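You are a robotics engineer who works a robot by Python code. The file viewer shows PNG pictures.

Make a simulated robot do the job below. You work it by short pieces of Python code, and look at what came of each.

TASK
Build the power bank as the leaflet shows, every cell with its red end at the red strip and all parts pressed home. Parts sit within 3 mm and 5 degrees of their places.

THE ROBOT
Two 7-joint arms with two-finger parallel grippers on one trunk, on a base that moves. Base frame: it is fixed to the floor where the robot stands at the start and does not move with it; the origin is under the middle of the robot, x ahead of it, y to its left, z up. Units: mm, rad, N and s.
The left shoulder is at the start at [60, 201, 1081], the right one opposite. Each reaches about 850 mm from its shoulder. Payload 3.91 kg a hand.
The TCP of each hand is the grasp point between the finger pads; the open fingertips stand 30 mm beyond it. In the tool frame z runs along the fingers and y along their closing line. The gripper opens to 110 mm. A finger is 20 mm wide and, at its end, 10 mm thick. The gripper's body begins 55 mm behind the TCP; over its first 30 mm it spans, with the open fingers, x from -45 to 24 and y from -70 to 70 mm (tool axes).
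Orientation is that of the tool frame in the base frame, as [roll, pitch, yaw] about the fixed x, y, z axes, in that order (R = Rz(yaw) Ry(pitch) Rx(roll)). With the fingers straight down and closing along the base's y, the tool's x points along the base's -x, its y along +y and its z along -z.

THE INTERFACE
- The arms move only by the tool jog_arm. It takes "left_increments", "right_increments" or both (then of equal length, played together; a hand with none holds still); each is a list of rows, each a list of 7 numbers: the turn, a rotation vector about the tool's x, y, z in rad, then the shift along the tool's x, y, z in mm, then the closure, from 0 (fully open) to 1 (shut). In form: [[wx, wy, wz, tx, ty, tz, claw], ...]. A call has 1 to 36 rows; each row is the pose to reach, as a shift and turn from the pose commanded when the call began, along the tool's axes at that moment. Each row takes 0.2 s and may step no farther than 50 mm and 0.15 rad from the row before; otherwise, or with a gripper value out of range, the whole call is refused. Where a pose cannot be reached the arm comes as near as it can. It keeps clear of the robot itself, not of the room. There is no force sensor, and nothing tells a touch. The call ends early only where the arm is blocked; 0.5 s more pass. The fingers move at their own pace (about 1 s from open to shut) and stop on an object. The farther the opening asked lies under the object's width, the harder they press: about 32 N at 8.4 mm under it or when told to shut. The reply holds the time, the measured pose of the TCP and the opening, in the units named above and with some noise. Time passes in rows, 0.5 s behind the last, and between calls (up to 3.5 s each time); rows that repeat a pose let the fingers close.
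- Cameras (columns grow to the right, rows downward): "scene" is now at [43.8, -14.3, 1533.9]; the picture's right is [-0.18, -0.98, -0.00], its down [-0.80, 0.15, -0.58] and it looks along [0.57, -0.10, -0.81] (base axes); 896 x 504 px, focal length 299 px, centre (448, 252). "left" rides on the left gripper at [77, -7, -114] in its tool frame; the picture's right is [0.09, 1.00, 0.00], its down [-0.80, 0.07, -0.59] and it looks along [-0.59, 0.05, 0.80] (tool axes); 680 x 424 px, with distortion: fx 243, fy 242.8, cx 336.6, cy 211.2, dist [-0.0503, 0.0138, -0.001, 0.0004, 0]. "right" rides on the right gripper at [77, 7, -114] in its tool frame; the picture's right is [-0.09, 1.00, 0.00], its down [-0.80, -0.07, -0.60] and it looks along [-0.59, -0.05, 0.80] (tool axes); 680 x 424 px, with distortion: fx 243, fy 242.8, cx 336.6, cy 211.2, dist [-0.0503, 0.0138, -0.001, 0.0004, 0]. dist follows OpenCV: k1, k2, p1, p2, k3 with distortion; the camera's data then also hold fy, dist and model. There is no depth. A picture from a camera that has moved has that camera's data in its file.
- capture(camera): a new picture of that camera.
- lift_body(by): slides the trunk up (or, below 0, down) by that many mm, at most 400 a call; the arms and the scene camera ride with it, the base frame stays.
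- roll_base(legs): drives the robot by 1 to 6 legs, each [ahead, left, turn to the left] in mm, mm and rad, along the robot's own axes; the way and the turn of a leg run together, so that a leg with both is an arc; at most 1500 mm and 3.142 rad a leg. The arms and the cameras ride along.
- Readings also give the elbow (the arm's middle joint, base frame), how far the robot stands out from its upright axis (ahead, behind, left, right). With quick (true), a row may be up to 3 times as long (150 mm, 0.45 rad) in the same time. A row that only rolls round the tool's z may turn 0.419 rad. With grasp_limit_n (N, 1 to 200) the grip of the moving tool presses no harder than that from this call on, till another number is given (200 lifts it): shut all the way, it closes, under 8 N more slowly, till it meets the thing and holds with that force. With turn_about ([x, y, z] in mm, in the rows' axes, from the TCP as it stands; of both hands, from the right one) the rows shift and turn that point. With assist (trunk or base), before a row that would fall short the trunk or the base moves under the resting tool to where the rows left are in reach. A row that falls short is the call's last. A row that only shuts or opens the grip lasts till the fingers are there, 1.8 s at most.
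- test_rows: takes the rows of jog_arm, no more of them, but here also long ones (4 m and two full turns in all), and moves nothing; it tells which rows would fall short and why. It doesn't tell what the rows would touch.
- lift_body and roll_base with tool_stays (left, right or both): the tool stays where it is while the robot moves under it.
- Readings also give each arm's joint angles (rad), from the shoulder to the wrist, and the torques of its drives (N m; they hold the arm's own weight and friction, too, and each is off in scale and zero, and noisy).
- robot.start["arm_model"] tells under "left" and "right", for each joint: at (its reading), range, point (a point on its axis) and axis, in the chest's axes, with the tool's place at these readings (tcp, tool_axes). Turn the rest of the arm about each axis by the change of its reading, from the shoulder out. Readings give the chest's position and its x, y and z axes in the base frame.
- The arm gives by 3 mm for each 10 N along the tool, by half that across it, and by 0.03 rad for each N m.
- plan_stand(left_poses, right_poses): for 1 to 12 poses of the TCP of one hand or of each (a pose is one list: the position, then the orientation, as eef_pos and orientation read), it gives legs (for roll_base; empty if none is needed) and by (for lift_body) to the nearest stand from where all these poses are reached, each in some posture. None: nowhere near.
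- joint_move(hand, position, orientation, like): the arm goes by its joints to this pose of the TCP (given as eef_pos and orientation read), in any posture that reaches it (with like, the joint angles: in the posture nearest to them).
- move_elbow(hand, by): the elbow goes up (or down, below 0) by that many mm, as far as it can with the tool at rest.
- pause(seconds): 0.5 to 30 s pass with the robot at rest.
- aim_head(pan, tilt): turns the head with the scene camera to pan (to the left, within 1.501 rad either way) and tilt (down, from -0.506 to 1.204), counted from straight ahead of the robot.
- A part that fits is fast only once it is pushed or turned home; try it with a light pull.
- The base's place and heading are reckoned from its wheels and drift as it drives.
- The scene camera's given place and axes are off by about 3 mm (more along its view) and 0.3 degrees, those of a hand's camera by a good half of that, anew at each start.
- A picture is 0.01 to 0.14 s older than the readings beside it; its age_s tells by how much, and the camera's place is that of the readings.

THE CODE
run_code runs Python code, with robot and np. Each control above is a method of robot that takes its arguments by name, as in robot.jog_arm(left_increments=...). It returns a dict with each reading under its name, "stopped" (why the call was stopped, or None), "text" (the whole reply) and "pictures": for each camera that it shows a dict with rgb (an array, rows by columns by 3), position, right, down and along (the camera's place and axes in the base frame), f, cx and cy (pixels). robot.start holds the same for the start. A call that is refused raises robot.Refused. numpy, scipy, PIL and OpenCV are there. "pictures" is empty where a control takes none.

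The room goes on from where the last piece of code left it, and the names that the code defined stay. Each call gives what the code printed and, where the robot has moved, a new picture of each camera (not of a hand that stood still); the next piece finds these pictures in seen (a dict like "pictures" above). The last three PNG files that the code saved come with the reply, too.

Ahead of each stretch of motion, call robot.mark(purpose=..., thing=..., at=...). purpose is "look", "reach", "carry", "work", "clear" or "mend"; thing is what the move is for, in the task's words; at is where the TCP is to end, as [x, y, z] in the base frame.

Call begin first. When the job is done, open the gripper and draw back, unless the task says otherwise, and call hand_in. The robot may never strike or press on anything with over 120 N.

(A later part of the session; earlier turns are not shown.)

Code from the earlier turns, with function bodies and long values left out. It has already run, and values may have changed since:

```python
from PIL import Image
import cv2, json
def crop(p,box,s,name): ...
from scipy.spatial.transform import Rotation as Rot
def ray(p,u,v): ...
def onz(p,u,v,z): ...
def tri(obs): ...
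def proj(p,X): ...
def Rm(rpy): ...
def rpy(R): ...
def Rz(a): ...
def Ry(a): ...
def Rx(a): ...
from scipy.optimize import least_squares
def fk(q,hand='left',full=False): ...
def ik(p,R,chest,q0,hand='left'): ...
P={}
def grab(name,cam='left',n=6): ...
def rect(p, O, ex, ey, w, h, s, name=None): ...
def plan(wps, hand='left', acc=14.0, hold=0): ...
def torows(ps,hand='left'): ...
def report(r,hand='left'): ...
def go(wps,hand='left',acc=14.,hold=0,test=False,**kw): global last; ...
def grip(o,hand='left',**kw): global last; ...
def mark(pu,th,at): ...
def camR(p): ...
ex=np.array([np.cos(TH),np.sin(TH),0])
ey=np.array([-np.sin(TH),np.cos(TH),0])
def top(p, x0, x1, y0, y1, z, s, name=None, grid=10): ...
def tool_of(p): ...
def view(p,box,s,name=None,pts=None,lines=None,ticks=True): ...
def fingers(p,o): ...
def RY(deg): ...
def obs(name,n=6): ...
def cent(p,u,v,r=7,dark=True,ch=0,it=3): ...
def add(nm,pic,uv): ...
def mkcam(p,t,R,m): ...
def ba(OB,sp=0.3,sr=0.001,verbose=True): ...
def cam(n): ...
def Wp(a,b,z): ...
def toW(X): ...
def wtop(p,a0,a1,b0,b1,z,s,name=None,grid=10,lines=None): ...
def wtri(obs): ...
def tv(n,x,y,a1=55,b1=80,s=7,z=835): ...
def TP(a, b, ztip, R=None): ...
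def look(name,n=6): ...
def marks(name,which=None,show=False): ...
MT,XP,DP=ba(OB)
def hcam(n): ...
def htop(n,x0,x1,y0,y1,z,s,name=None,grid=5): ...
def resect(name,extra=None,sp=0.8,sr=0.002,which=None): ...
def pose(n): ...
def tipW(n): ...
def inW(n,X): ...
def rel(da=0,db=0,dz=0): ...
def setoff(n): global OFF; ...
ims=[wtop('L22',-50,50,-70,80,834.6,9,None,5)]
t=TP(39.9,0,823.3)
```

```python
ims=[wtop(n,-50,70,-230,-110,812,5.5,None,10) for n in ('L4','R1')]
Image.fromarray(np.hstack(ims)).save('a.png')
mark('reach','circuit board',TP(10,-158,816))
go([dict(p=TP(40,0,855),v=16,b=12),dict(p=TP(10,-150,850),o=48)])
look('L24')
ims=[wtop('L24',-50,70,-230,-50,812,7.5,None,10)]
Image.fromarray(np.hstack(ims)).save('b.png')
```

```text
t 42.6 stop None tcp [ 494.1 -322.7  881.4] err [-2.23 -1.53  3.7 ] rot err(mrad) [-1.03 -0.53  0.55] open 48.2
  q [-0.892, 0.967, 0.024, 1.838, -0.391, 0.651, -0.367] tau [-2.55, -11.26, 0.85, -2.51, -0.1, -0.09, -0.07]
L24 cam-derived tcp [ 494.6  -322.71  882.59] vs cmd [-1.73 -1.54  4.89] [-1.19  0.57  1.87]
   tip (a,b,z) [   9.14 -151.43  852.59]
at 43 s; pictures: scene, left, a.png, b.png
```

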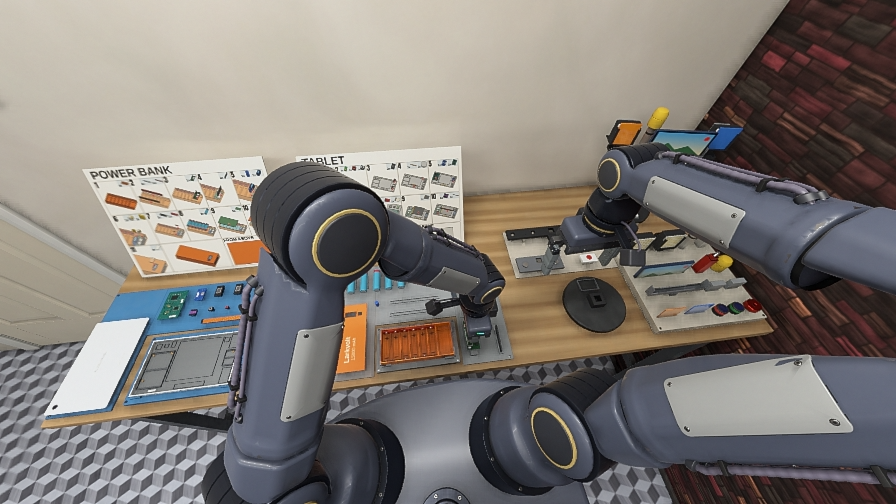

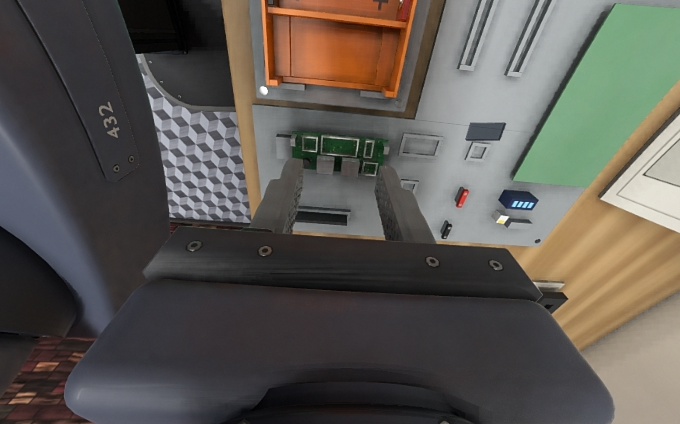

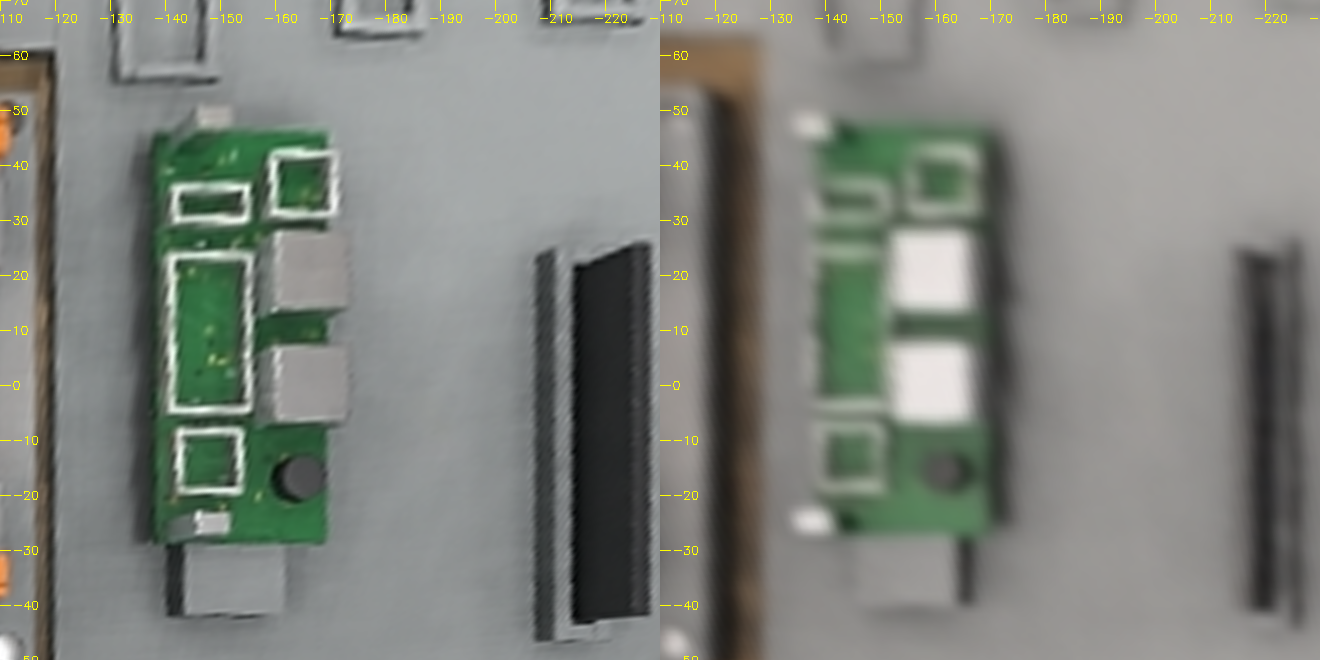

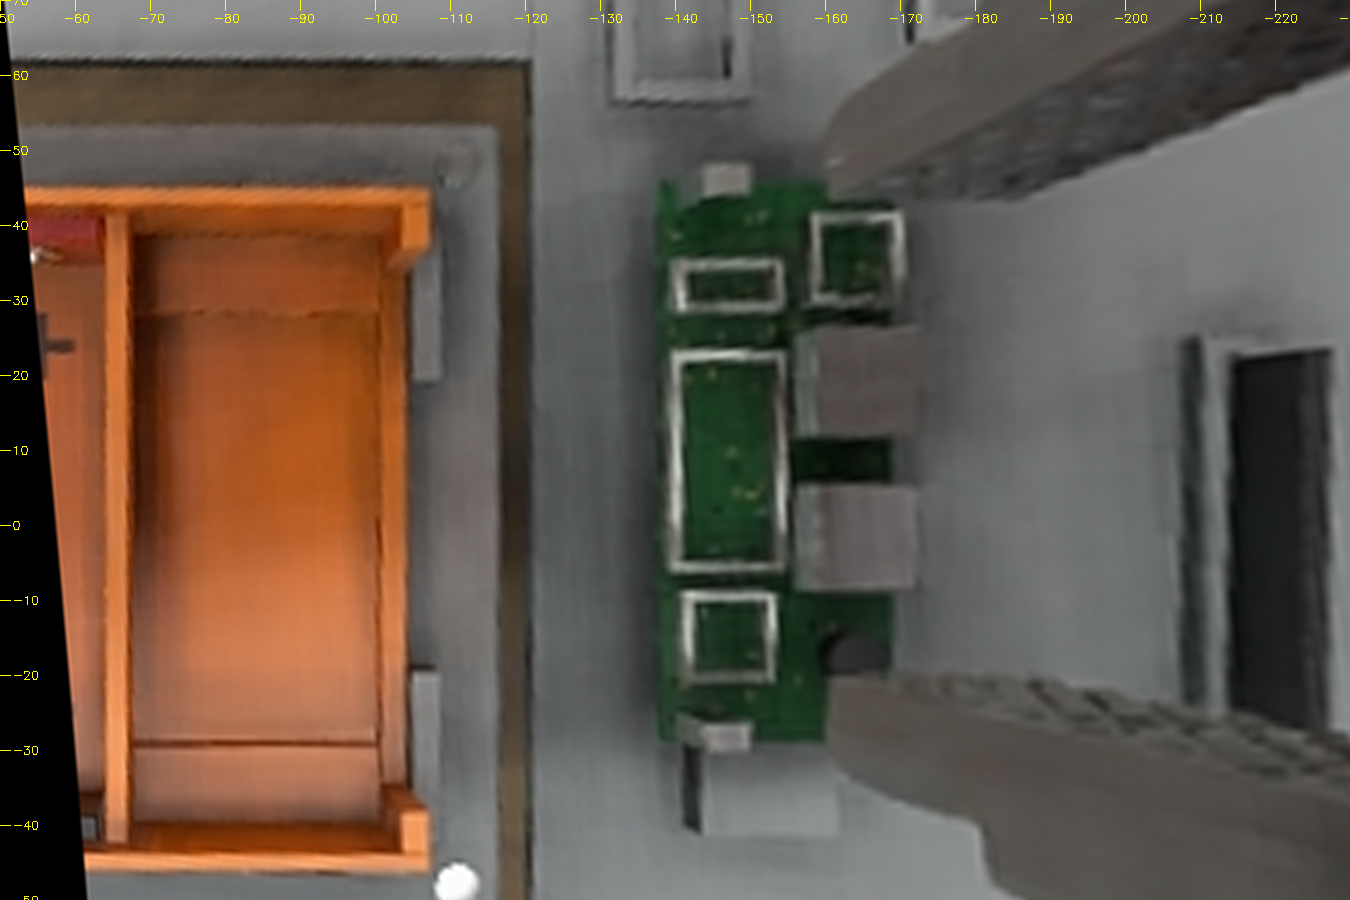

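```python
look('L25')
def shift(n1,n2,box):
    x0,y0,x1,y1=box
    a=P[n1]['rgb'][y0:y1,x0:x1].mean(2).astype(np.float32);b=P[n2]['rgb'][y0:y1,x0:x1].mean(2).astype(np.float32)
    W=np.eye(2,3,dtype=np.float32);cc,W=cv2.findTransformECC(a,b,W,cv2.MOTION_TRANSLATION,(3,100,1e-6),None,3);return W[:,2],cc
print(shift('L24','L25',(260,10,440,150)),shift('L24','L25',(440,20,600,200)))
view(cam('L25'),(245,0,425,120),7.5,'a.png',pts=[XP[k] for k in XP])
view(cam('L25'),(390,100,560,250),7.5,'b.png',pts=[XP[k] for k in XP]);
```

```text
L25 cam-derived tcp [ 494.6  -322.71  882.59] vs cmd [-1.73 -1.54  4.89] [-1.19  0.57  1.87]
   tip (a,b,z) [   9.14 -151.43  852.59]
(array([0., 0.], dtype=float32), 0.9999742082669545) (array([-0.,  0.], dtype=float32), 0.9999802726324227)
code13:19: RuntimeWarning: invalid value encountered in cast
  f=lambda X:np.round((proj(p,X)-[x0,y0])*s*16).astype(np.int32)
at 43 s; pictures: a.png, b.png
```

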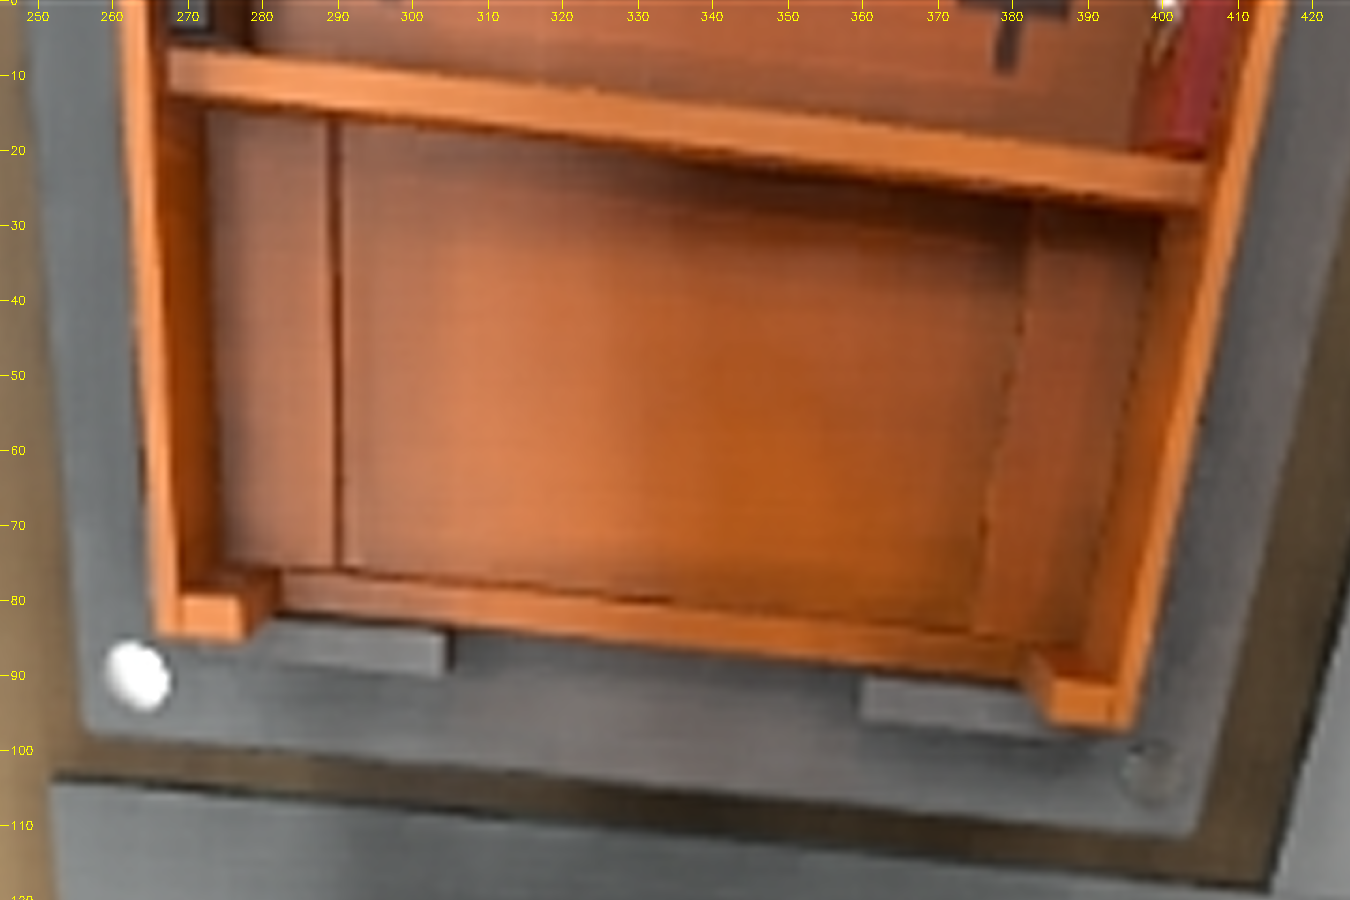

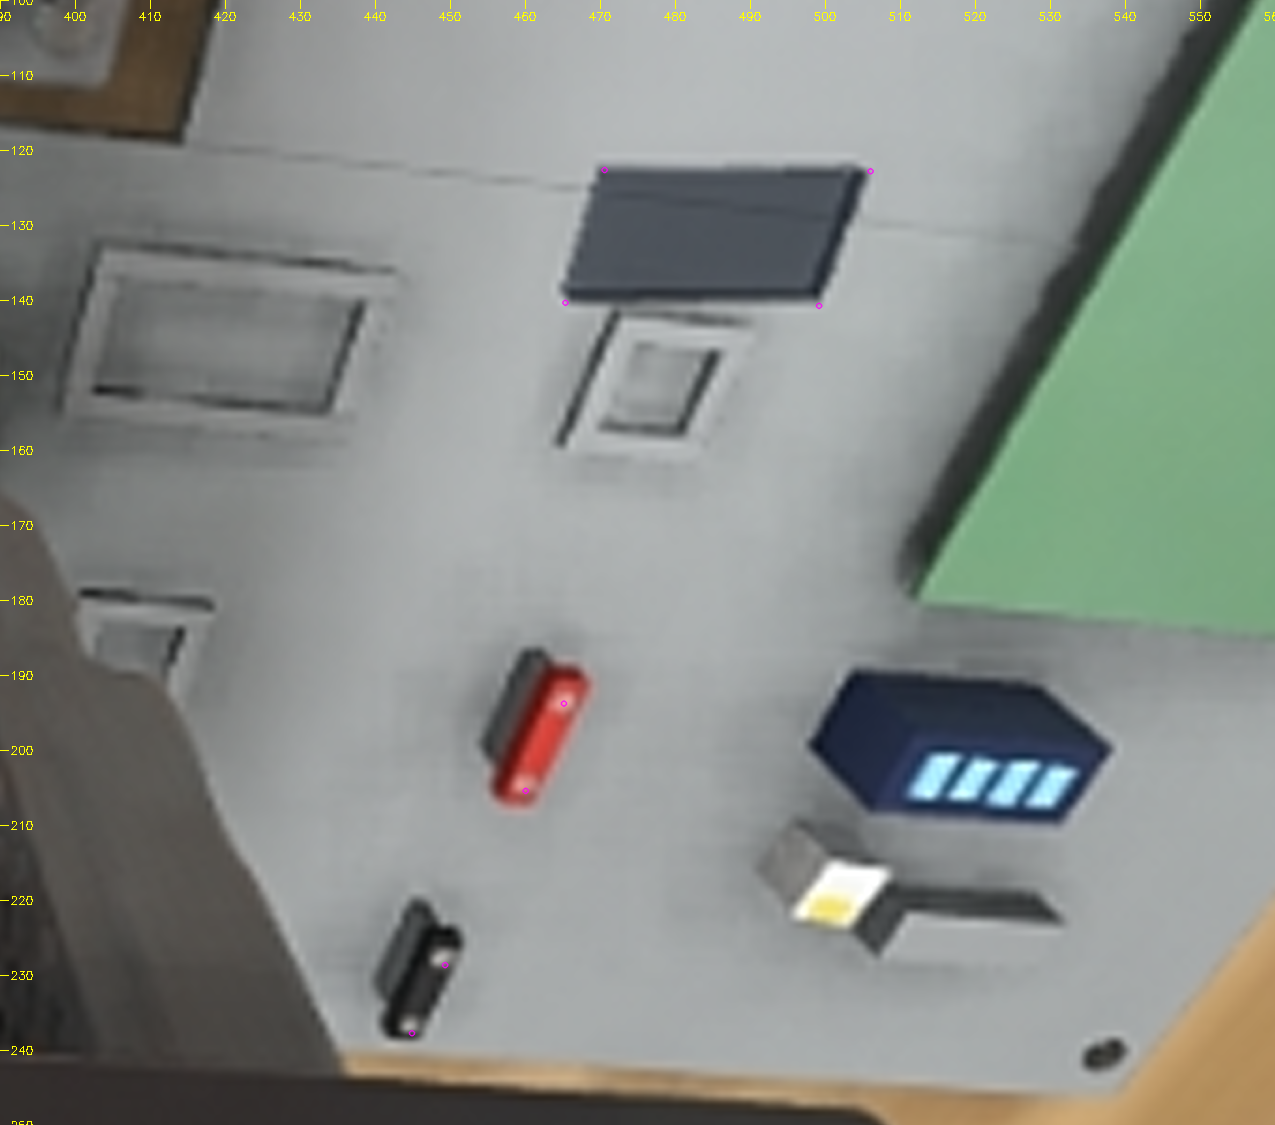

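```python
from scipy.ndimage import map_coordinates, gaussian_filter1d
def fmask(n,extra=None):
    o=P[n]['r']['left_opening'] if 'r' in P[n] else {'L4':20,'L1':110}[n]
    c=hcam(n);m=np.zeros((424,680),np.uint8)
    boxes=[]
    for s in (-1,1):
        boxes.append([(x,s*y,z) for x in(-10.5,10.5) for y in(o/2,o/2+11) for z in(0,30.5)])
        boxes.append([(x,s*y,z) for x in(-10.5,10.5) for y,z in((o/2,6),(o/2+17,6),(o/2,-55),(o/2+22,-55))])
    for bx in boxes+(extra or []):
        cv2.fillConvexPoly(m,cv2.convexHull(proj(c,bx).astype(np.int32)),1)
    cv2.fillPoly(m,[np.array([(178,221),(512,246),(545,298),(620,424),(60,424),(140,275),(150,222)])],1)
    return cv2.dilate(m,np.ones((7,7),np.uint8))
def epts(e,step=2.5):
    ax,val,z,lo,hi=e[:5];t=np.linspace(lo,hi,max(3,int(abs(hi-lo)/step)))
    return np.array([Wp(val,u,z) if ax=='a' else Wp(u,val,z) for u in t]),(ey if ax=='a' else ex),(ex if ax=='a' else ey)
def emeas(n,e,c,mask,w=1.6,minG=8):
    X,d,nn=epts(e);U=proj(c,X);T=proj(c,X+d*.5)-U;T/=np.linalg.norm(T,axis=1)[:,None];Nn=np.stack([-T[:,1],T[:,0]],1)
    Nn*=np.sign(((proj(c,X+nn*.5)-U)*Nn).sum(1))[:,None]
    im=P[n]['rgb'].astype(float);out=[];ss=np.arange(-w-1.5,w+1.51,.1)
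    for i in range(len(X)):
        u,v=U[i]
        if not(4<u<675 and 4<v<419) or mask[int(v),int(u)]: continue
        pr=0
        for k in(-1.2,-.6,0,.6,1.2):
            q=U[i]+k*T[i]+ss[:,None]*Nn[i];pr=pr+np.stack([map_coordinates(im[...,ch],[q[:,1],q[:,0]],order=1) for ch in range(3)],1)/5
        g=gaussian_filter1d(pr,4,axis=0,order=1)*10
        g=(g@np.array(e[5],float)) if len(e)>5 else np.linalg.norm(g,axis=1)
        gi=np.where(abs(ss)<=w)[0];j=gi[np.argmax(g[gi])]
        if j in(gi[0],gi[-1]) or g[j]<minG: continue
        out.append((i,U[i]+ss[j]*Nn[i],Nn[i]))
    return out
RP=(1,0.3,-0.3);RN=(-1,-0.3,0.3)
EC=dict(farO=['a',39.75,834.6,-101,64,RN],farI=['a',37.75,834.6,-98,62,RP],nearO=['a',-40.05,834.6,-101,64,RP],nearI=['a',-38.05,834.6,-98,62,RN],
 leftO=['b',66.5,834.6,-37,37,RN],leftI=['b',64.5,834.6,-35,35,RP],partL=['b',-65,830.6,-35,35,RN],partR=['b',-68,830.6,-35,35,RP],
 postFO=['b',-103,834.6,34.3,38.5,RP],postNO=['b',-103,834.6,-38.5,-34.3,RP],postFI=['b',-100,834.6,34,36.5,RN],postNI=['b',-100,834.6,-36.7,-34.2,RN],
 postFa=['a',33,834.6,-102.2,-100.8,RP],postNa=['a',-33.3,834.6,-102.2,-100.8,RN])
def eoff(n,e,w=1.6,mask=None):
    c=cam(n);ms=emeas(n,e,c,fmask(n) if mask is None else mask,w)
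    if len(ms)<2: return None
    v=np.array([toW(onz(c,*m[1],e[2]))[:2] for m in ms]);k=0 if e[0]=='a' else 1
    return np.median(v[:,k]),np.std(v[:,k]),len(ms),v
for k,e in EC.items():
    s=k+': '
    for n in ('L4','L5','L6','L10','L16','L18','L19','L22','L23','L24'):
        o=eoff(n,e)
        s+='%s %s | '%(n,'%.2f(%.2f,%d)'%o[:3] if o else '-')
    print(s)
```

```text
farO: L4 39.85(0.16,48) | L5 39.48(0.11,50) | L6 39.45(0.09,45) | L10 40.48(0.31,44) | L16 39.23(0.06,44) | L18 39.63(0.35,16) | L19 39.84(0.17,20) | L22 39.60(0.10,29) | L23 39.69(0.23,26) | L24 39.58(0.05,18) | 
farI: L4 37.75(0.16,47) | L5 37.68(0.14,51) | L6 37.69(0.12,44) | L10 37.94(0.07,47) | L16 37.39(0.14,44) | L18 38.10(0.23,2) | L19 - | L22 37.39(0.31,33) | L23 37.64(0.11,19) | L24 37.69(0.04,16) | 
nearO: L4 -39.98(0.13,66) | L5 -40.28(0.14,56) | L6 -40.51(0.32,41) | L10 -40.05(0.26,22) | L16 -40.68(0.27,46) | L18 -40.05(0.11,51) | L19 -40.05(0.12,49) | L22 -39.99(0.12,45) | L23 -40.05(0.12,42) | L24 -40.16(0.12,15) | 
nearI: L4 -38.12(0.10,64) | L5 -38.42(0.05,55) | L6 -38.49(0.09,45) | L10 -38.05(0.09,22) | L16 -38.58(0.12,53) | L18 -38.15(0.09,50) | L19 -38.13(0.09,48) | L22 -38.12(0.08,44) | L23 -38.18(0.06,42) | L24 -38.32(0.09,14) | 
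leftO: L4 66.76(0.09,29) | L5 66.46(0.08,29) | L6 - | L10 66.69(0.17,15) | L16 - | L18 66.43(0.39,8) | L19 66.36(0.28,9) | L22 66.41(0.07,17) | L23 66.41(0.10,25) | L24 - | 
leftI: L4 64.77(0.08,28) | L5 64.67(0.10,28) | L6 64.70(0.05,11) | L10 64.65(0.06,28) | L16 - | L18 64.55(0.09,28) | L19 64.60(0.09,28) | L22 64.63(0.11,28) | L23 64.65(0.09,28) | L24 - | 
partL: L4 -64.47(0.16,28) | L5 -64.24(0.21,28) | L6 - | L10 - | L16 -63.80(0.13,8) | L18 -63.85(0.20,12) | L19 - | L22 - | L23 - | L24 -65.15(0.06,28) | 
partR: L4 -67.09(0.14,25) | L5 -66.90(0.18,25) | L6 - | L10 - | L16 -66.68(0.08,5) | L18 - | L19 - | L22 - | L23 - | L24 -67.69(0.18,28) | 
postFO: L4 -103.18(0.16,3) | L5 - | L6 - | L10 - | L16 - | L18 - | L19 - | L22 - | L23 - | L24 -103.23(0.07,3) | 
postNO: L4 -102.70(0.09,3) | L5 - | L6 - | L10 - | L16 -102.87(0.06,3) | L18 - | L19 - | L22 - | L23 - | L24 -103.06(0.07,3) | 
postFI: L4 -99.73(0.07,3) | L5 - | L6 - | L10 - | L16 - | L18 - | L19 - | L22 - | L23 - | L24 -100.06(0.10,3) | 
postNI: L4 -99.48(0.14,3) | L5 - | L6 - | L10 - | L16 -100.00(0.12,3) | L18 - | L19 - | L22 - | L23 - | L24 -99.95(0.07,3) | 
postFa: L4 32.62(0.00,3) | L5 - | L6 - | L10 - | L16 - | L18 - | L19 - | L22 - | L23 - | L24 32.63(0.03,3) | 
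postNa: L4 -33.30(0.03,3) | L5 - | L6 - | L10 - | L16 -33.85(0.05,2) | L18 - | L19 - | L22 - | L23 - | L24 -33.30(0.13,3) |
at 43 s; pictures: none, as the robot has not moved
```

```python
for k,v in dict(farO=39.6,farI=37.65,nearO=-40.05,nearI=-38.12,leftO=66.45,leftI=64.62,partL=-65,partR=-67.6,postFO=-103.1,postNO=-103.1,postFI=-100,postNI=-100,postFa=32.63,postNa=-33.3).items(): EC[k][1]=v
EC['partL'][2]=EC['partR'][2]=829.8
def resect2(name,E=None,pts=None,held=None,usemarks=True,sp=0.8,sr=0.0015,skip=(),verbose=True):
    DP.pop(name,None);E=EC if E is None else E
    t,R=tool_of(P[name]);mask=fmask(name,held)
    for w in (2.2,1.4,1.2):
        c=cam(name);X=[];U=[];Nn=[];Wt=[];cnt={}
        for k,e in E.items():
            if k in skip: continue
            ms=emeas(name,e,c,mask,w);Xe=epts(e)[0]
            if len(ms)<2: continue
            cnt[k]=len(ms)
            for i,u,nn in ms: X.append(Xe[i]);U.append(u);Nn.append(nn);Wt.append(1/(0.25*max(1,len(ms)/4)**.5))
        ob=([(XP[k],uv) for k,uv in marks(name).items() if not mask[int(uv[1]),int(uv[0])]] if usemarks else [])+(pts or [])
        for x,uv in ob:
            for nn in ((1,0),(0,1)): X.append(x);U.append(uv);Nn.append(nn);Wt.append(1/0.3)
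        if not X: print('   no features');return
        X,U,Nn,Wt=map(np.array,(X,U,Nn,Wt))
        def e_(d): return ((proj(mkcam(P[name],t+d[:3],Rot.from_rotvec(d[3:]).as_matrix()@R,MT),X)-U)*Nn).sum(1)
        wr=np.ones(len(X));d=DP.get(name,np.zeros(6))
        for it in range(4):
            d=least_squares(lambda d:np.r_[d[:3]/sp,d[3:]/sr,e_(d)*Wt*wr],d,x_scale=[1,1,1,.003,.003,.003]).x
            wr=1/np.sqrt(1+(e_(d)/0.4)**2)
        DP[name]=d
    if verbose: print('   resect2',cnt,'pts',len(ob),d[:3],d[3:]*1000,'med px',round(float(np.median(abs(e_(d)))),2),'tip',tipW(name))
for n in ('L4','L5','L24'): resect2(n)
GP=(-0.6,0.2,-0.6);GN=(0.6,-0.2,0.6)
for n in ('L4','L24'):
    for k,e in dict(far=['a',46,812,-141,-138.5,GN],far2=['a',46,812,-158,-152,GN],near=['a',-28.8,812,-158,-153,GP],left=['b',-137.6,812,-25,44,GN],right=['b',-169,812,-27,-21,GP],right2=['b',-169,812,7.5,10.5,GP],
        uN=['a',-8.2,818.3,-167,-158,(1,0,1)],uF=['a',25.5,818.3,-167,-158,(-1,0,-1)],uR=['b',-168.7,818.3,-6,4]).items():
        o=eoff(n,e,2);print(n,k,None if o is None else np.round(o[:3],2), (np.polyfit(o[3][:,0],o[3][:,1],1)[0] if k=='left' else ''))
```

```text
resect2 {'farO': 48, 'farI': 46, 'nearO': 66, 'nearI': 64, 'leftO': 29, 'leftI': 28, 'partL': 28, 'partR': 28, 'postFO': 3, 'postNO': 3, 'postFI': 3, 'postNI': 3, 'postFa': 3, 'postNa': 3} pts 12 [ 0.05 -0.35 -0.08] [0.54 0.72 0.48] med px 0.1 tip [ 21.49 -17.88 897.74]
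   resect2 {'farO': 50, 'farI': 52, 'nearO': 56, 'nearI': 55, 'leftO': 29, 'leftI': 28, 'partL': 28, 'partR': 25} pts 12 [-0.1   0.23 -0.2 ] [-0.08 -0.38  0.33] med px 0.2 tip [ 89.14 -13.53 852.1 ]
   resect2 {'farO': 18, 'farI': 16, 'nearO': 15, 'nearI': 14, 'partL': 28, 'partR': 25, 'postFO': 3, 'postNO': 3, 'postFI': 3, 'postNI': 3, 'postFa': 3, 'postNa': 3} pts 0 [ 0.12  0.03 -0.19] [0.1  0.05 0.65] med px 0.1 tip [   9.25 -151.38  852.4 ]
L4 far [45.89  0.    3.  ] 
L4 far2 [46.21  0.17  3.  ] 
L4 near [-28.87   0.06   3.  ] 
L4 left [-137.1     0.35   15.  ] 0.003270021855796685
L4 right [-169.62    0.04    3.  ] 
L4 right2 [-169.68    0.13    3.  ] 
L4 uN [-7.96  0.16  3.  ] 
L4 uF [25.88  0.25  3.  ] 
L4 uR [-169.11    0.14    4.  ] 
L24 far [45.88  0.04  2.  ] 
L24 far2 [45.54  0.12  2.  ] 
L24 near [-28.8   0.    2. ] 
L24 left [-137.05    0.35   18.  ] -0.0041363960966248154
L24 right None 
L24 right2 [-168.63    0.04    3.  ] 
L24 uN [-8.12  0.2   3.  ] 
L24 uF [25.91  0.06  3.  ] 
L24 uR [-168.43    0.22    4.  ]
at 43 s; pictures: none, as the robot has not moved
```

```python
OFF=np.array([-1.0,-0.8,3.5])
go([dict(p=TP(8.85,-162.5,846),R=RY(0),o=24,b=10),dict(p=TP(8.85,-162.5,832),v=10)])
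look('L26');resect2('L26');setoff('L26')
ims=[wtop(n,-40,60,-180,-125,815,8,None,5) for n in ('L4','L24','L26')]
Image.fromarray(np.hstack(ims)).save('a.png')
for n in ('L4','L24','L26'): print(toW(cam(n)['position']))
```

```text
t 46.8 stop None tcp [ 495.3 -331.   860.9] err [0.66 1.98 2.4 ] rot err(mrad) [-1.53  1.09 -1.25] open 24.1
  q [-1.169, 1.072, -0.326, 1.806, 0.159, 0.588, 0.763] tau [-2.28, -12.58, -1.01, -2.52, 0.0, -0.05, -0.08]
L26 cam-derived tcp [ 495.44 -332.31  862.4 ] vs cmd [0.8  0.68 3.9 ] [-1.3  -1.39 -1.02]
   tip (a,b,z) [  10.6  -160.95  832.4 ]
   resect2 {'farO': 66, 'farI': 64, 'nearO': 55, 'nearI': 54, 'leftO': 19, 'leftI': 19, 'partL': 28, 'partR': 28, 'postNO': 3, 'postFI': 3, 'postNI': 3, 'postFa': 3, 'postNa': 3} pts 1 [-0.18  0.4  -0.35] [ 2.73  0.95 -0.12] med px 0.18 tip [  10.36 -160.49  832.05]
   OFF [0.63 1.12 3.55]
[ -55.33  -26.27 1041.55]
[  1.01 -74.53 996.2 ]
[ -66.41 -168.74  975.89]
at 47 s; pictures: scene, left, a.png
```

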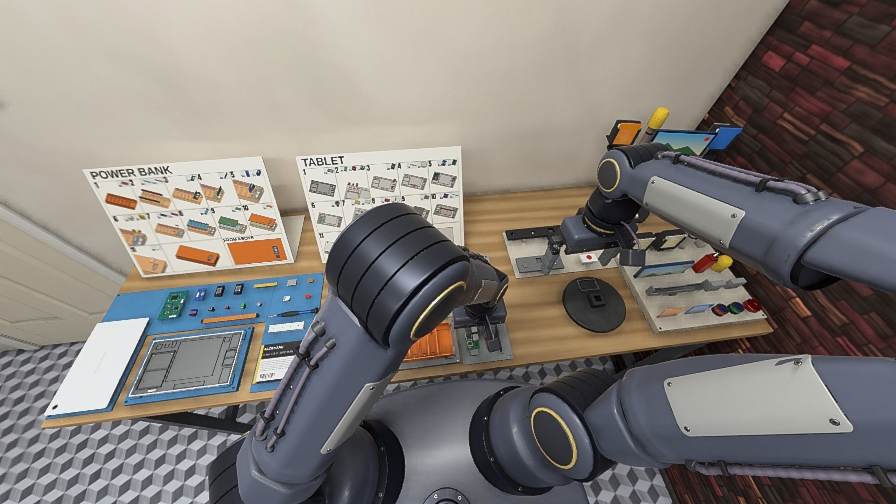

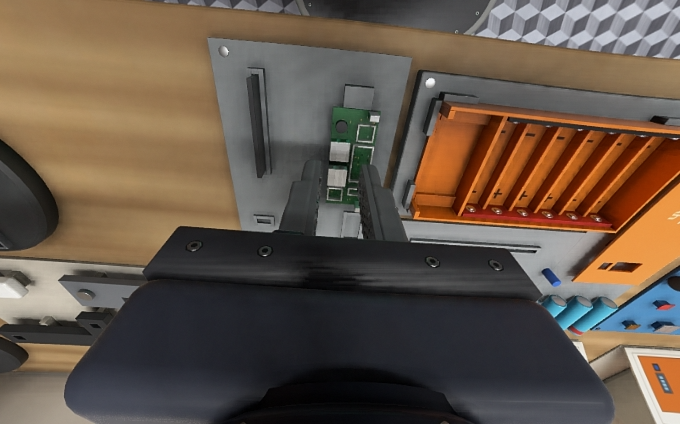

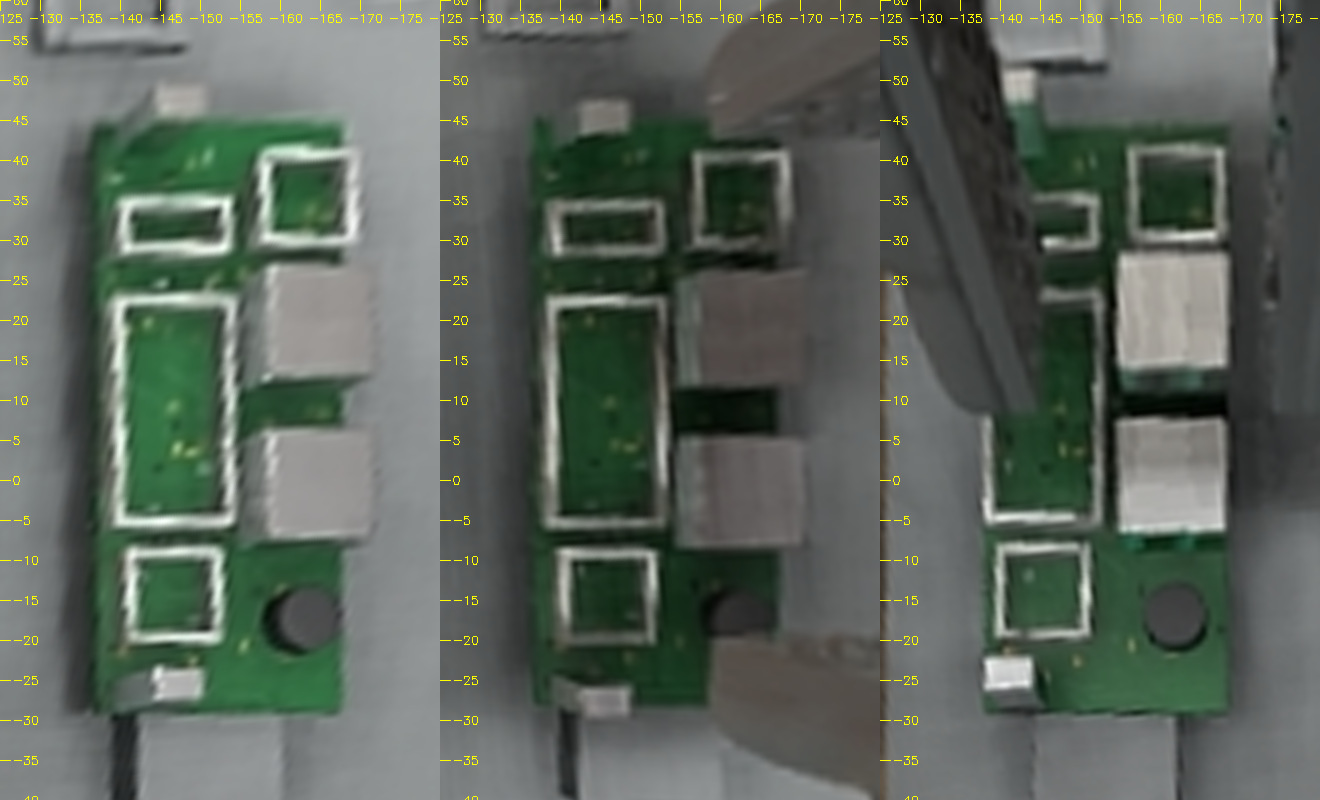

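```python
go([dict(p=TP(8.85,-161.7,816.6),o=19,v=8)],acc=6)
look('L27');resect2('L27')
view(cam('L27'),(290,90,400,230),8,'a.png');
```

```text
t 48.6 stop None tcp [ 492.5 -332.3  844.3] err [-0.56  1.8   1.25] rot err(mrad) [ 3.88  4.78 -0.26] open 20.3
  q [-1.159, 1.114, -0.314, 1.798, 0.166, 0.557, 0.764] tau [-2.18, -12.25, -0.87, -2.71, 0.0, 0.0, -0.05]
L27 cam-derived tcp [ 492.48 -334.37  845.47] vs cmd [-0.58 -0.27  2.41] [ 2.26  4.42 -0.7 ]
   tip (a,b,z) [   7.59 -163.1   815.47]
   resect2 {'farO': 66, 'farI': 64, 'nearO': 47, 'nearI': 47, 'leftO': 12, 'leftI': 12, 'partL': 28, 'partR': 28, 'postFO': 3, 'postNO': 3, 'postFI': 3, 'postNI': 3, 'postFa': 3, 'postNa': 3} pts 0 [0.82 0.83 0.48] [1.36 0.06 0.5 ] med px 0.12 tip [   8.35 -162.18  815.94]
at 49 s; pictures: scene, left, a.png
```

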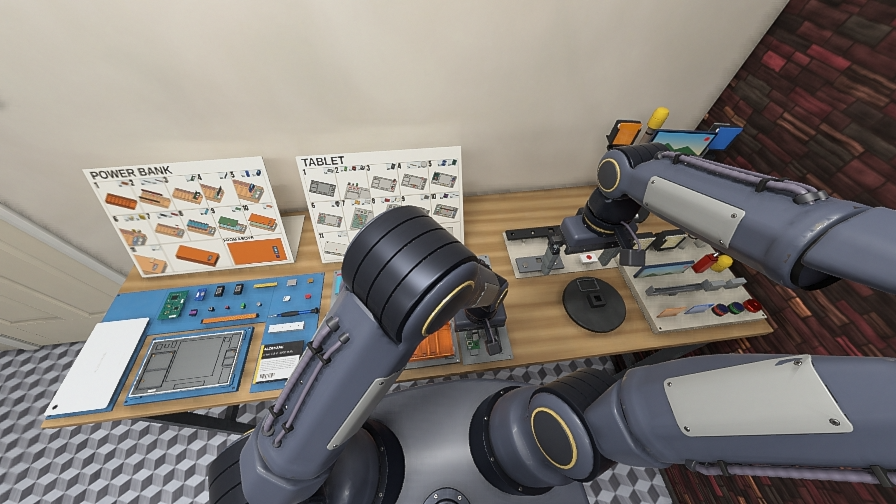

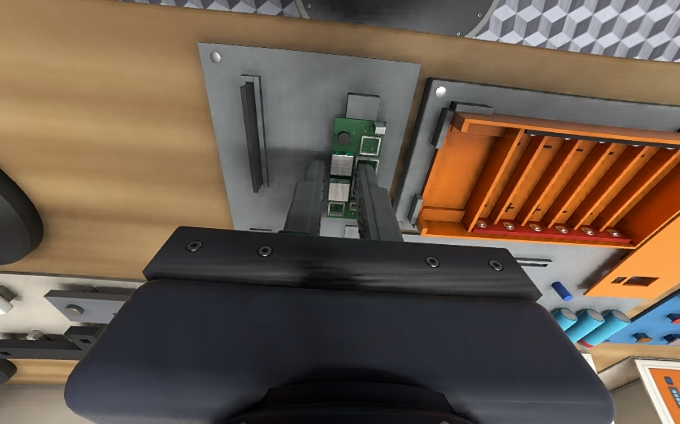

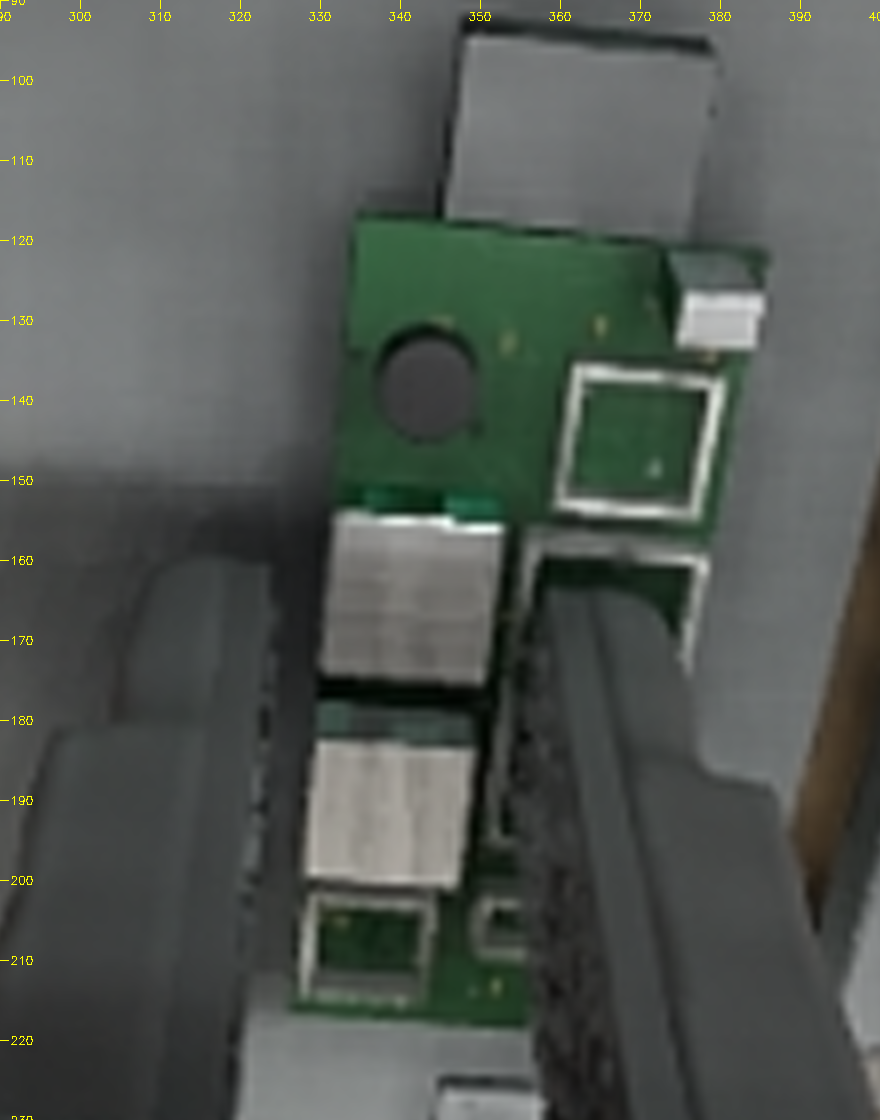

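```python
go([dict(p=rel(0.3,0.4,0.9),v=3)])
grip(0,grasp_limit_n=15)
look('L28');resect2('L28')
ims=[htop(n,-50,50,-15,35,z,9) for n,z in (('L28',34.2),('L28',26.8))]
Image.fromarray(np.hstack(ims)).save('a.png')
```

```text
t 49.8 stop None tcp [ 490.7 -332.8  845.8] err [-2.68  0.92  1.85] rot err(mrad) [ 5.58 -0.34 -2.25] open 19.4
  q [-1.168, 1.11, -0.316, 1.805, 0.166, 0.553, 0.77] tau [-1.95, -12.83, -1.45, -2.36, -0.1, -0.09, -0.03]
t 50.5 stop None tcp [ 491.4 -332.5  846.6] err [-1.98  1.22  2.65] rot err(mrad) [ 2.77  2.84 -0.26] open 12.8
  q [-1.161, 1.108, -0.314, 1.803, 0.166, 0.555, 0.764] tau [-1.85, -11.87, -0.74, -2.93, 0.05, -0.08, -0.11]
L28 cam-derived tcp [ 492.19 -333.01  846.97] vs cmd [-1.19  0.71  3.02] [ 0.3   4.32 -2.11]
   tip (a,b,z) [   7.23 -161.81  816.97]
   resect2 {'farO': 66, 'farI': 64, 'nearO': 48, 'nearI': 48, 'leftO': 13, 'leftI': 13, 'partL': 28, 'partR': 28, 'postFO': 3, 'postNO': 3, 'postFI': 3, 'postNI': 3, 'postFa': 3, 'postNa': 3} pts 0 [ 0.2  -0.05  0.37] [ 2.28 -0.4   0.31] med px 0.2 tip [   7.44 -161.78  817.34]
at 51 s; pictures: scene, left, a.png
```

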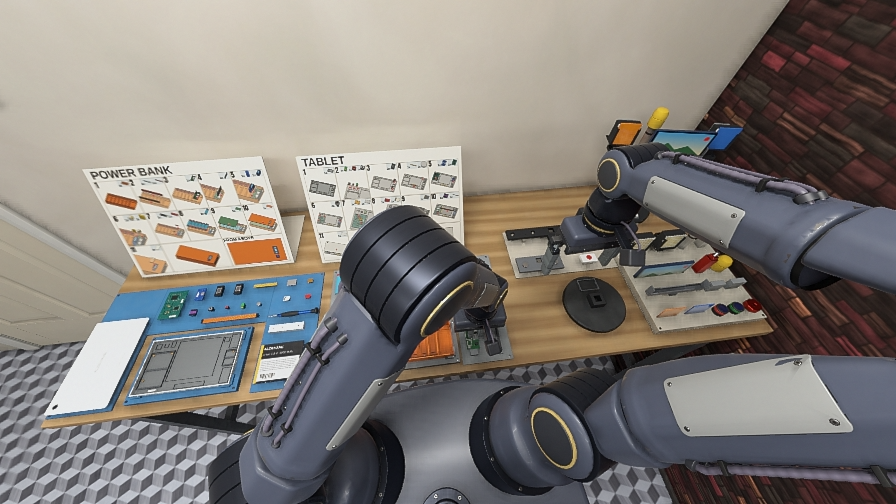

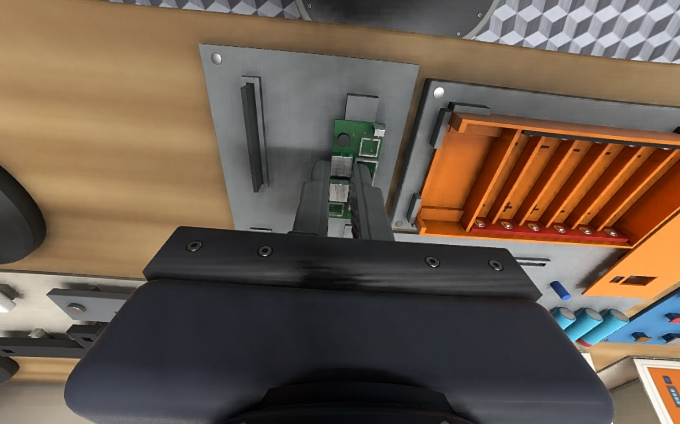

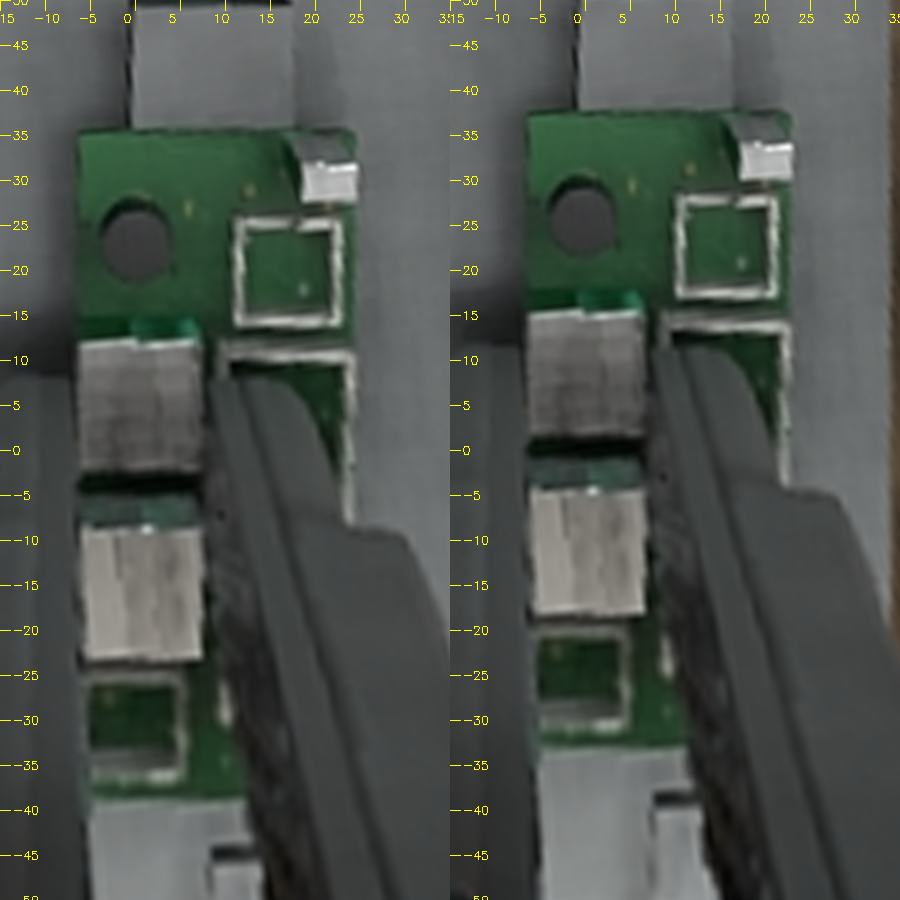

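```python
OFF=np.array([-0.3,0.5,3.2])
t=TP(-1.7,-93.0,843.3)
mark('carry','circuit board',TP(-1.7,-93,823))
go([dict(p=TP(7.4,-161.8,850),v=14,b=10),dict(p=TP(-1.7,-93,850),v=26,b=5),dict(p=t,v=6)],acc=8)
look('L29')
PCBbox=[[(x,y,z) for x in(-40,37) for y in(-7,25.5) for z in (22,37)]]
resect2('L29',held=PCBbox);setoff('L29')
ims=[htop(n,-50,50,-15,35,34.7,9) for n in ('L28','L29')]+[wtop('L29',-50,50,-110,-60,834.6,9,None,5)]
Image.fromarray(np.hstack(ims)).save('a.png')
```

```text
t 52.8 stop None tcp [ 486.9 -262.4  872.6] err [-0.63  1.88  2.5 ] rot err(mrad) [ 2.77  2.84 -0.26] open 12.8
  q [-1.114, 0.934, -0.353, 2.026, 0.12, 0.489, 0.689] tau [-2.02, -10.36, -0.42, -2.51, 0.04, -0.08, -0.12]
L29 cam-derived tcp [ 487.18 -263.66  872.06] vs cmd [-0.35  0.62  1.96] [-0.57  4.38 -1.5 ]
   tip (a,b,z) [ -1.88 -92.91 842.06]
   resect2 {'farO': 40, 'farI': 39, 'nearO': 52, 'nearI': 50, 'leftO': 29, 'leftI': 28, 'postNO': 3} pts 8 [0.58 0.79 0.66] [ 0.44 -0.45  0.01] med px 0.11 tip [ -1.33 -92.07 842.73]
   OFF [0.12 1.4  2.63]
at 53 s; pictures: scene, left, a.png
```

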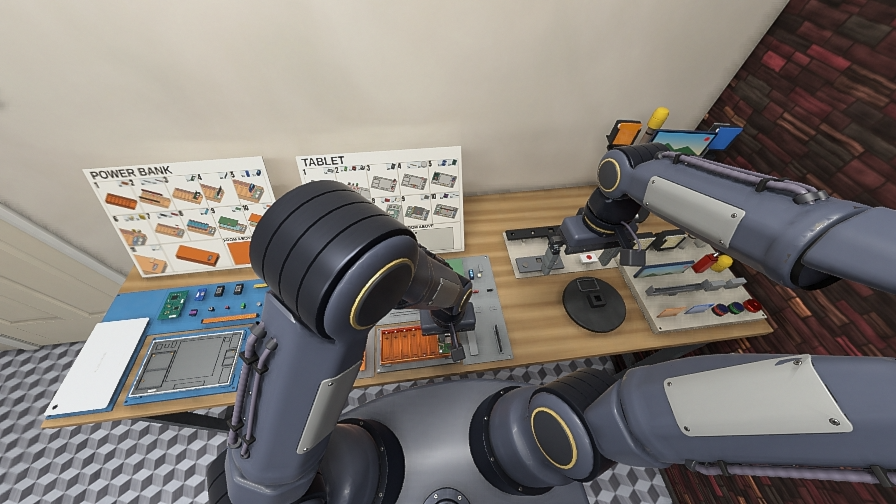

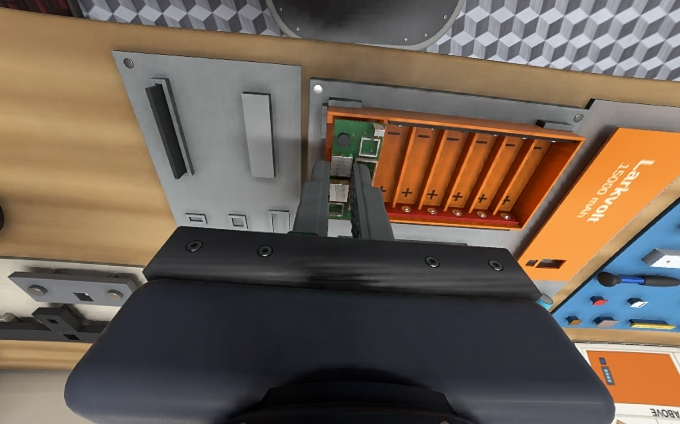

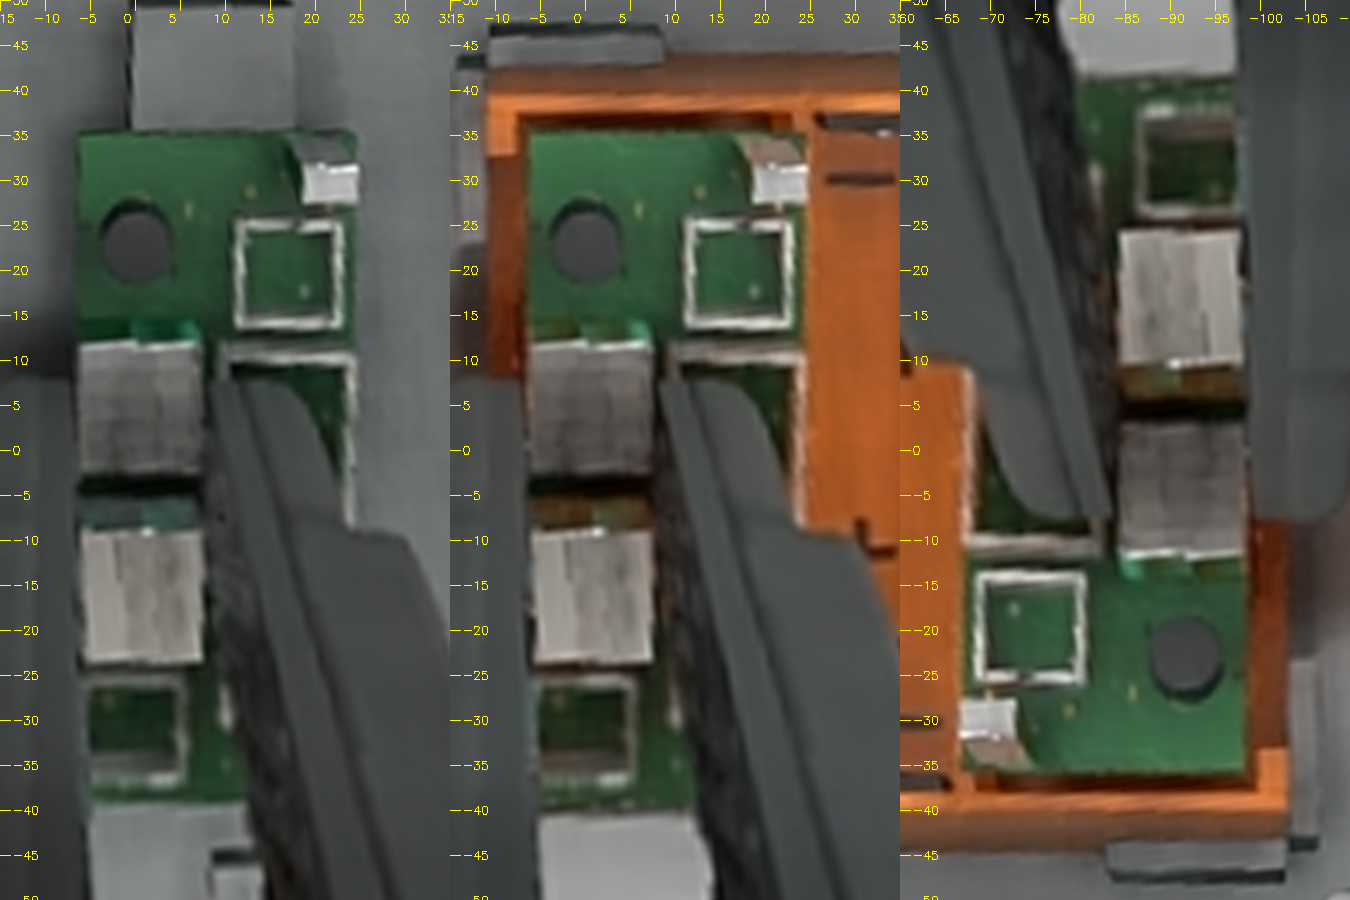

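```python
m0=np.zeros((424,680),np.uint8)
def efit(n,e,w=1.6):
    o=eoff(n,e,w,m0)
    if o is None: return None
    v=o[3];k=0 if e[0]=='a' else 1
    pf=np.polyfit(v[:,1-k],v[:,k],1)
    return 'val %.2f sd %.2f n %d slope %.4f'%(o[0],o[1],o[2],pf[0])
for e in (['a',-36.3,836.3,-97,-76,GP],['b',-98.5,837.9,-34,-14,GP],['b',-98.5,845.3,-13,-1],['b',-98.2,845.3,6,17],['b',-85,845.3,-13,-1],['b',-85,845.3,6,17],['a',38,837.9,-96,-84]):
    print(e[:5],efit('L29',e))
```

```text
['a', -36.3, 836.3, -97, -76] None
['b', -98.5, 837.9, -34, -14] val -98.81 sd 0.53 n 5 slope 0.0767
['b', -98.5, 845.3, -13, -1] val -98.59 sd 0.19 n 4 slope 0.0058
['b', -98.2, 845.3, 6, 17] val -97.89 sd 0.18 n 4 slope 0.0195
['b', -85, 845.3, -13, -1] val -85.38 sd 0.16 n 4 slope 0.0149
['b', -85, 845.3, 6, 17] val -85.42 sd 0.05 n 4 slope -0.0051
['a', 38, 837.9, -96, -84] val 39.23 sd 0.11 n 4 slope -0.0046
at 53 s; pictures: none, as the robot has not moved
```

```python
GG=(-1,0,0);GR=(1,0,0)
for e in (['a',-36.0,836.3,-97,-76,GG],['b',-98.5,837.9,-34,-14,GG],['b',-67.5,837.9,-24,-12,GR]):
    print(e[:5],efit('L29',e))
bay=[[(-38.12,-100),(37.65,-100),(37.65,-67.6),(-38.12,-67.6),(-38.12,-100)]]
ims=[wtop('L29',-45,45,-108,-60,z,13,None,5,lines=bay) for z in (836.3,837.9)]
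Image.fromarray(np.hstack(ims)).save('a.png')
```

```text
['a', -36.0, 836.3, -97, -76] val -35.25 sd 0.09 n 2 slope -0.0117
['b', -98.5, 837.9, -34, -14] val -98.75 sd 0.55 n 7 slope 0.0641
['b', -67.5, 837.9, -24, -12] val -67.73 sd 0.27 n 4 slope -0.0528
at 53 s; pictures: a.png
```

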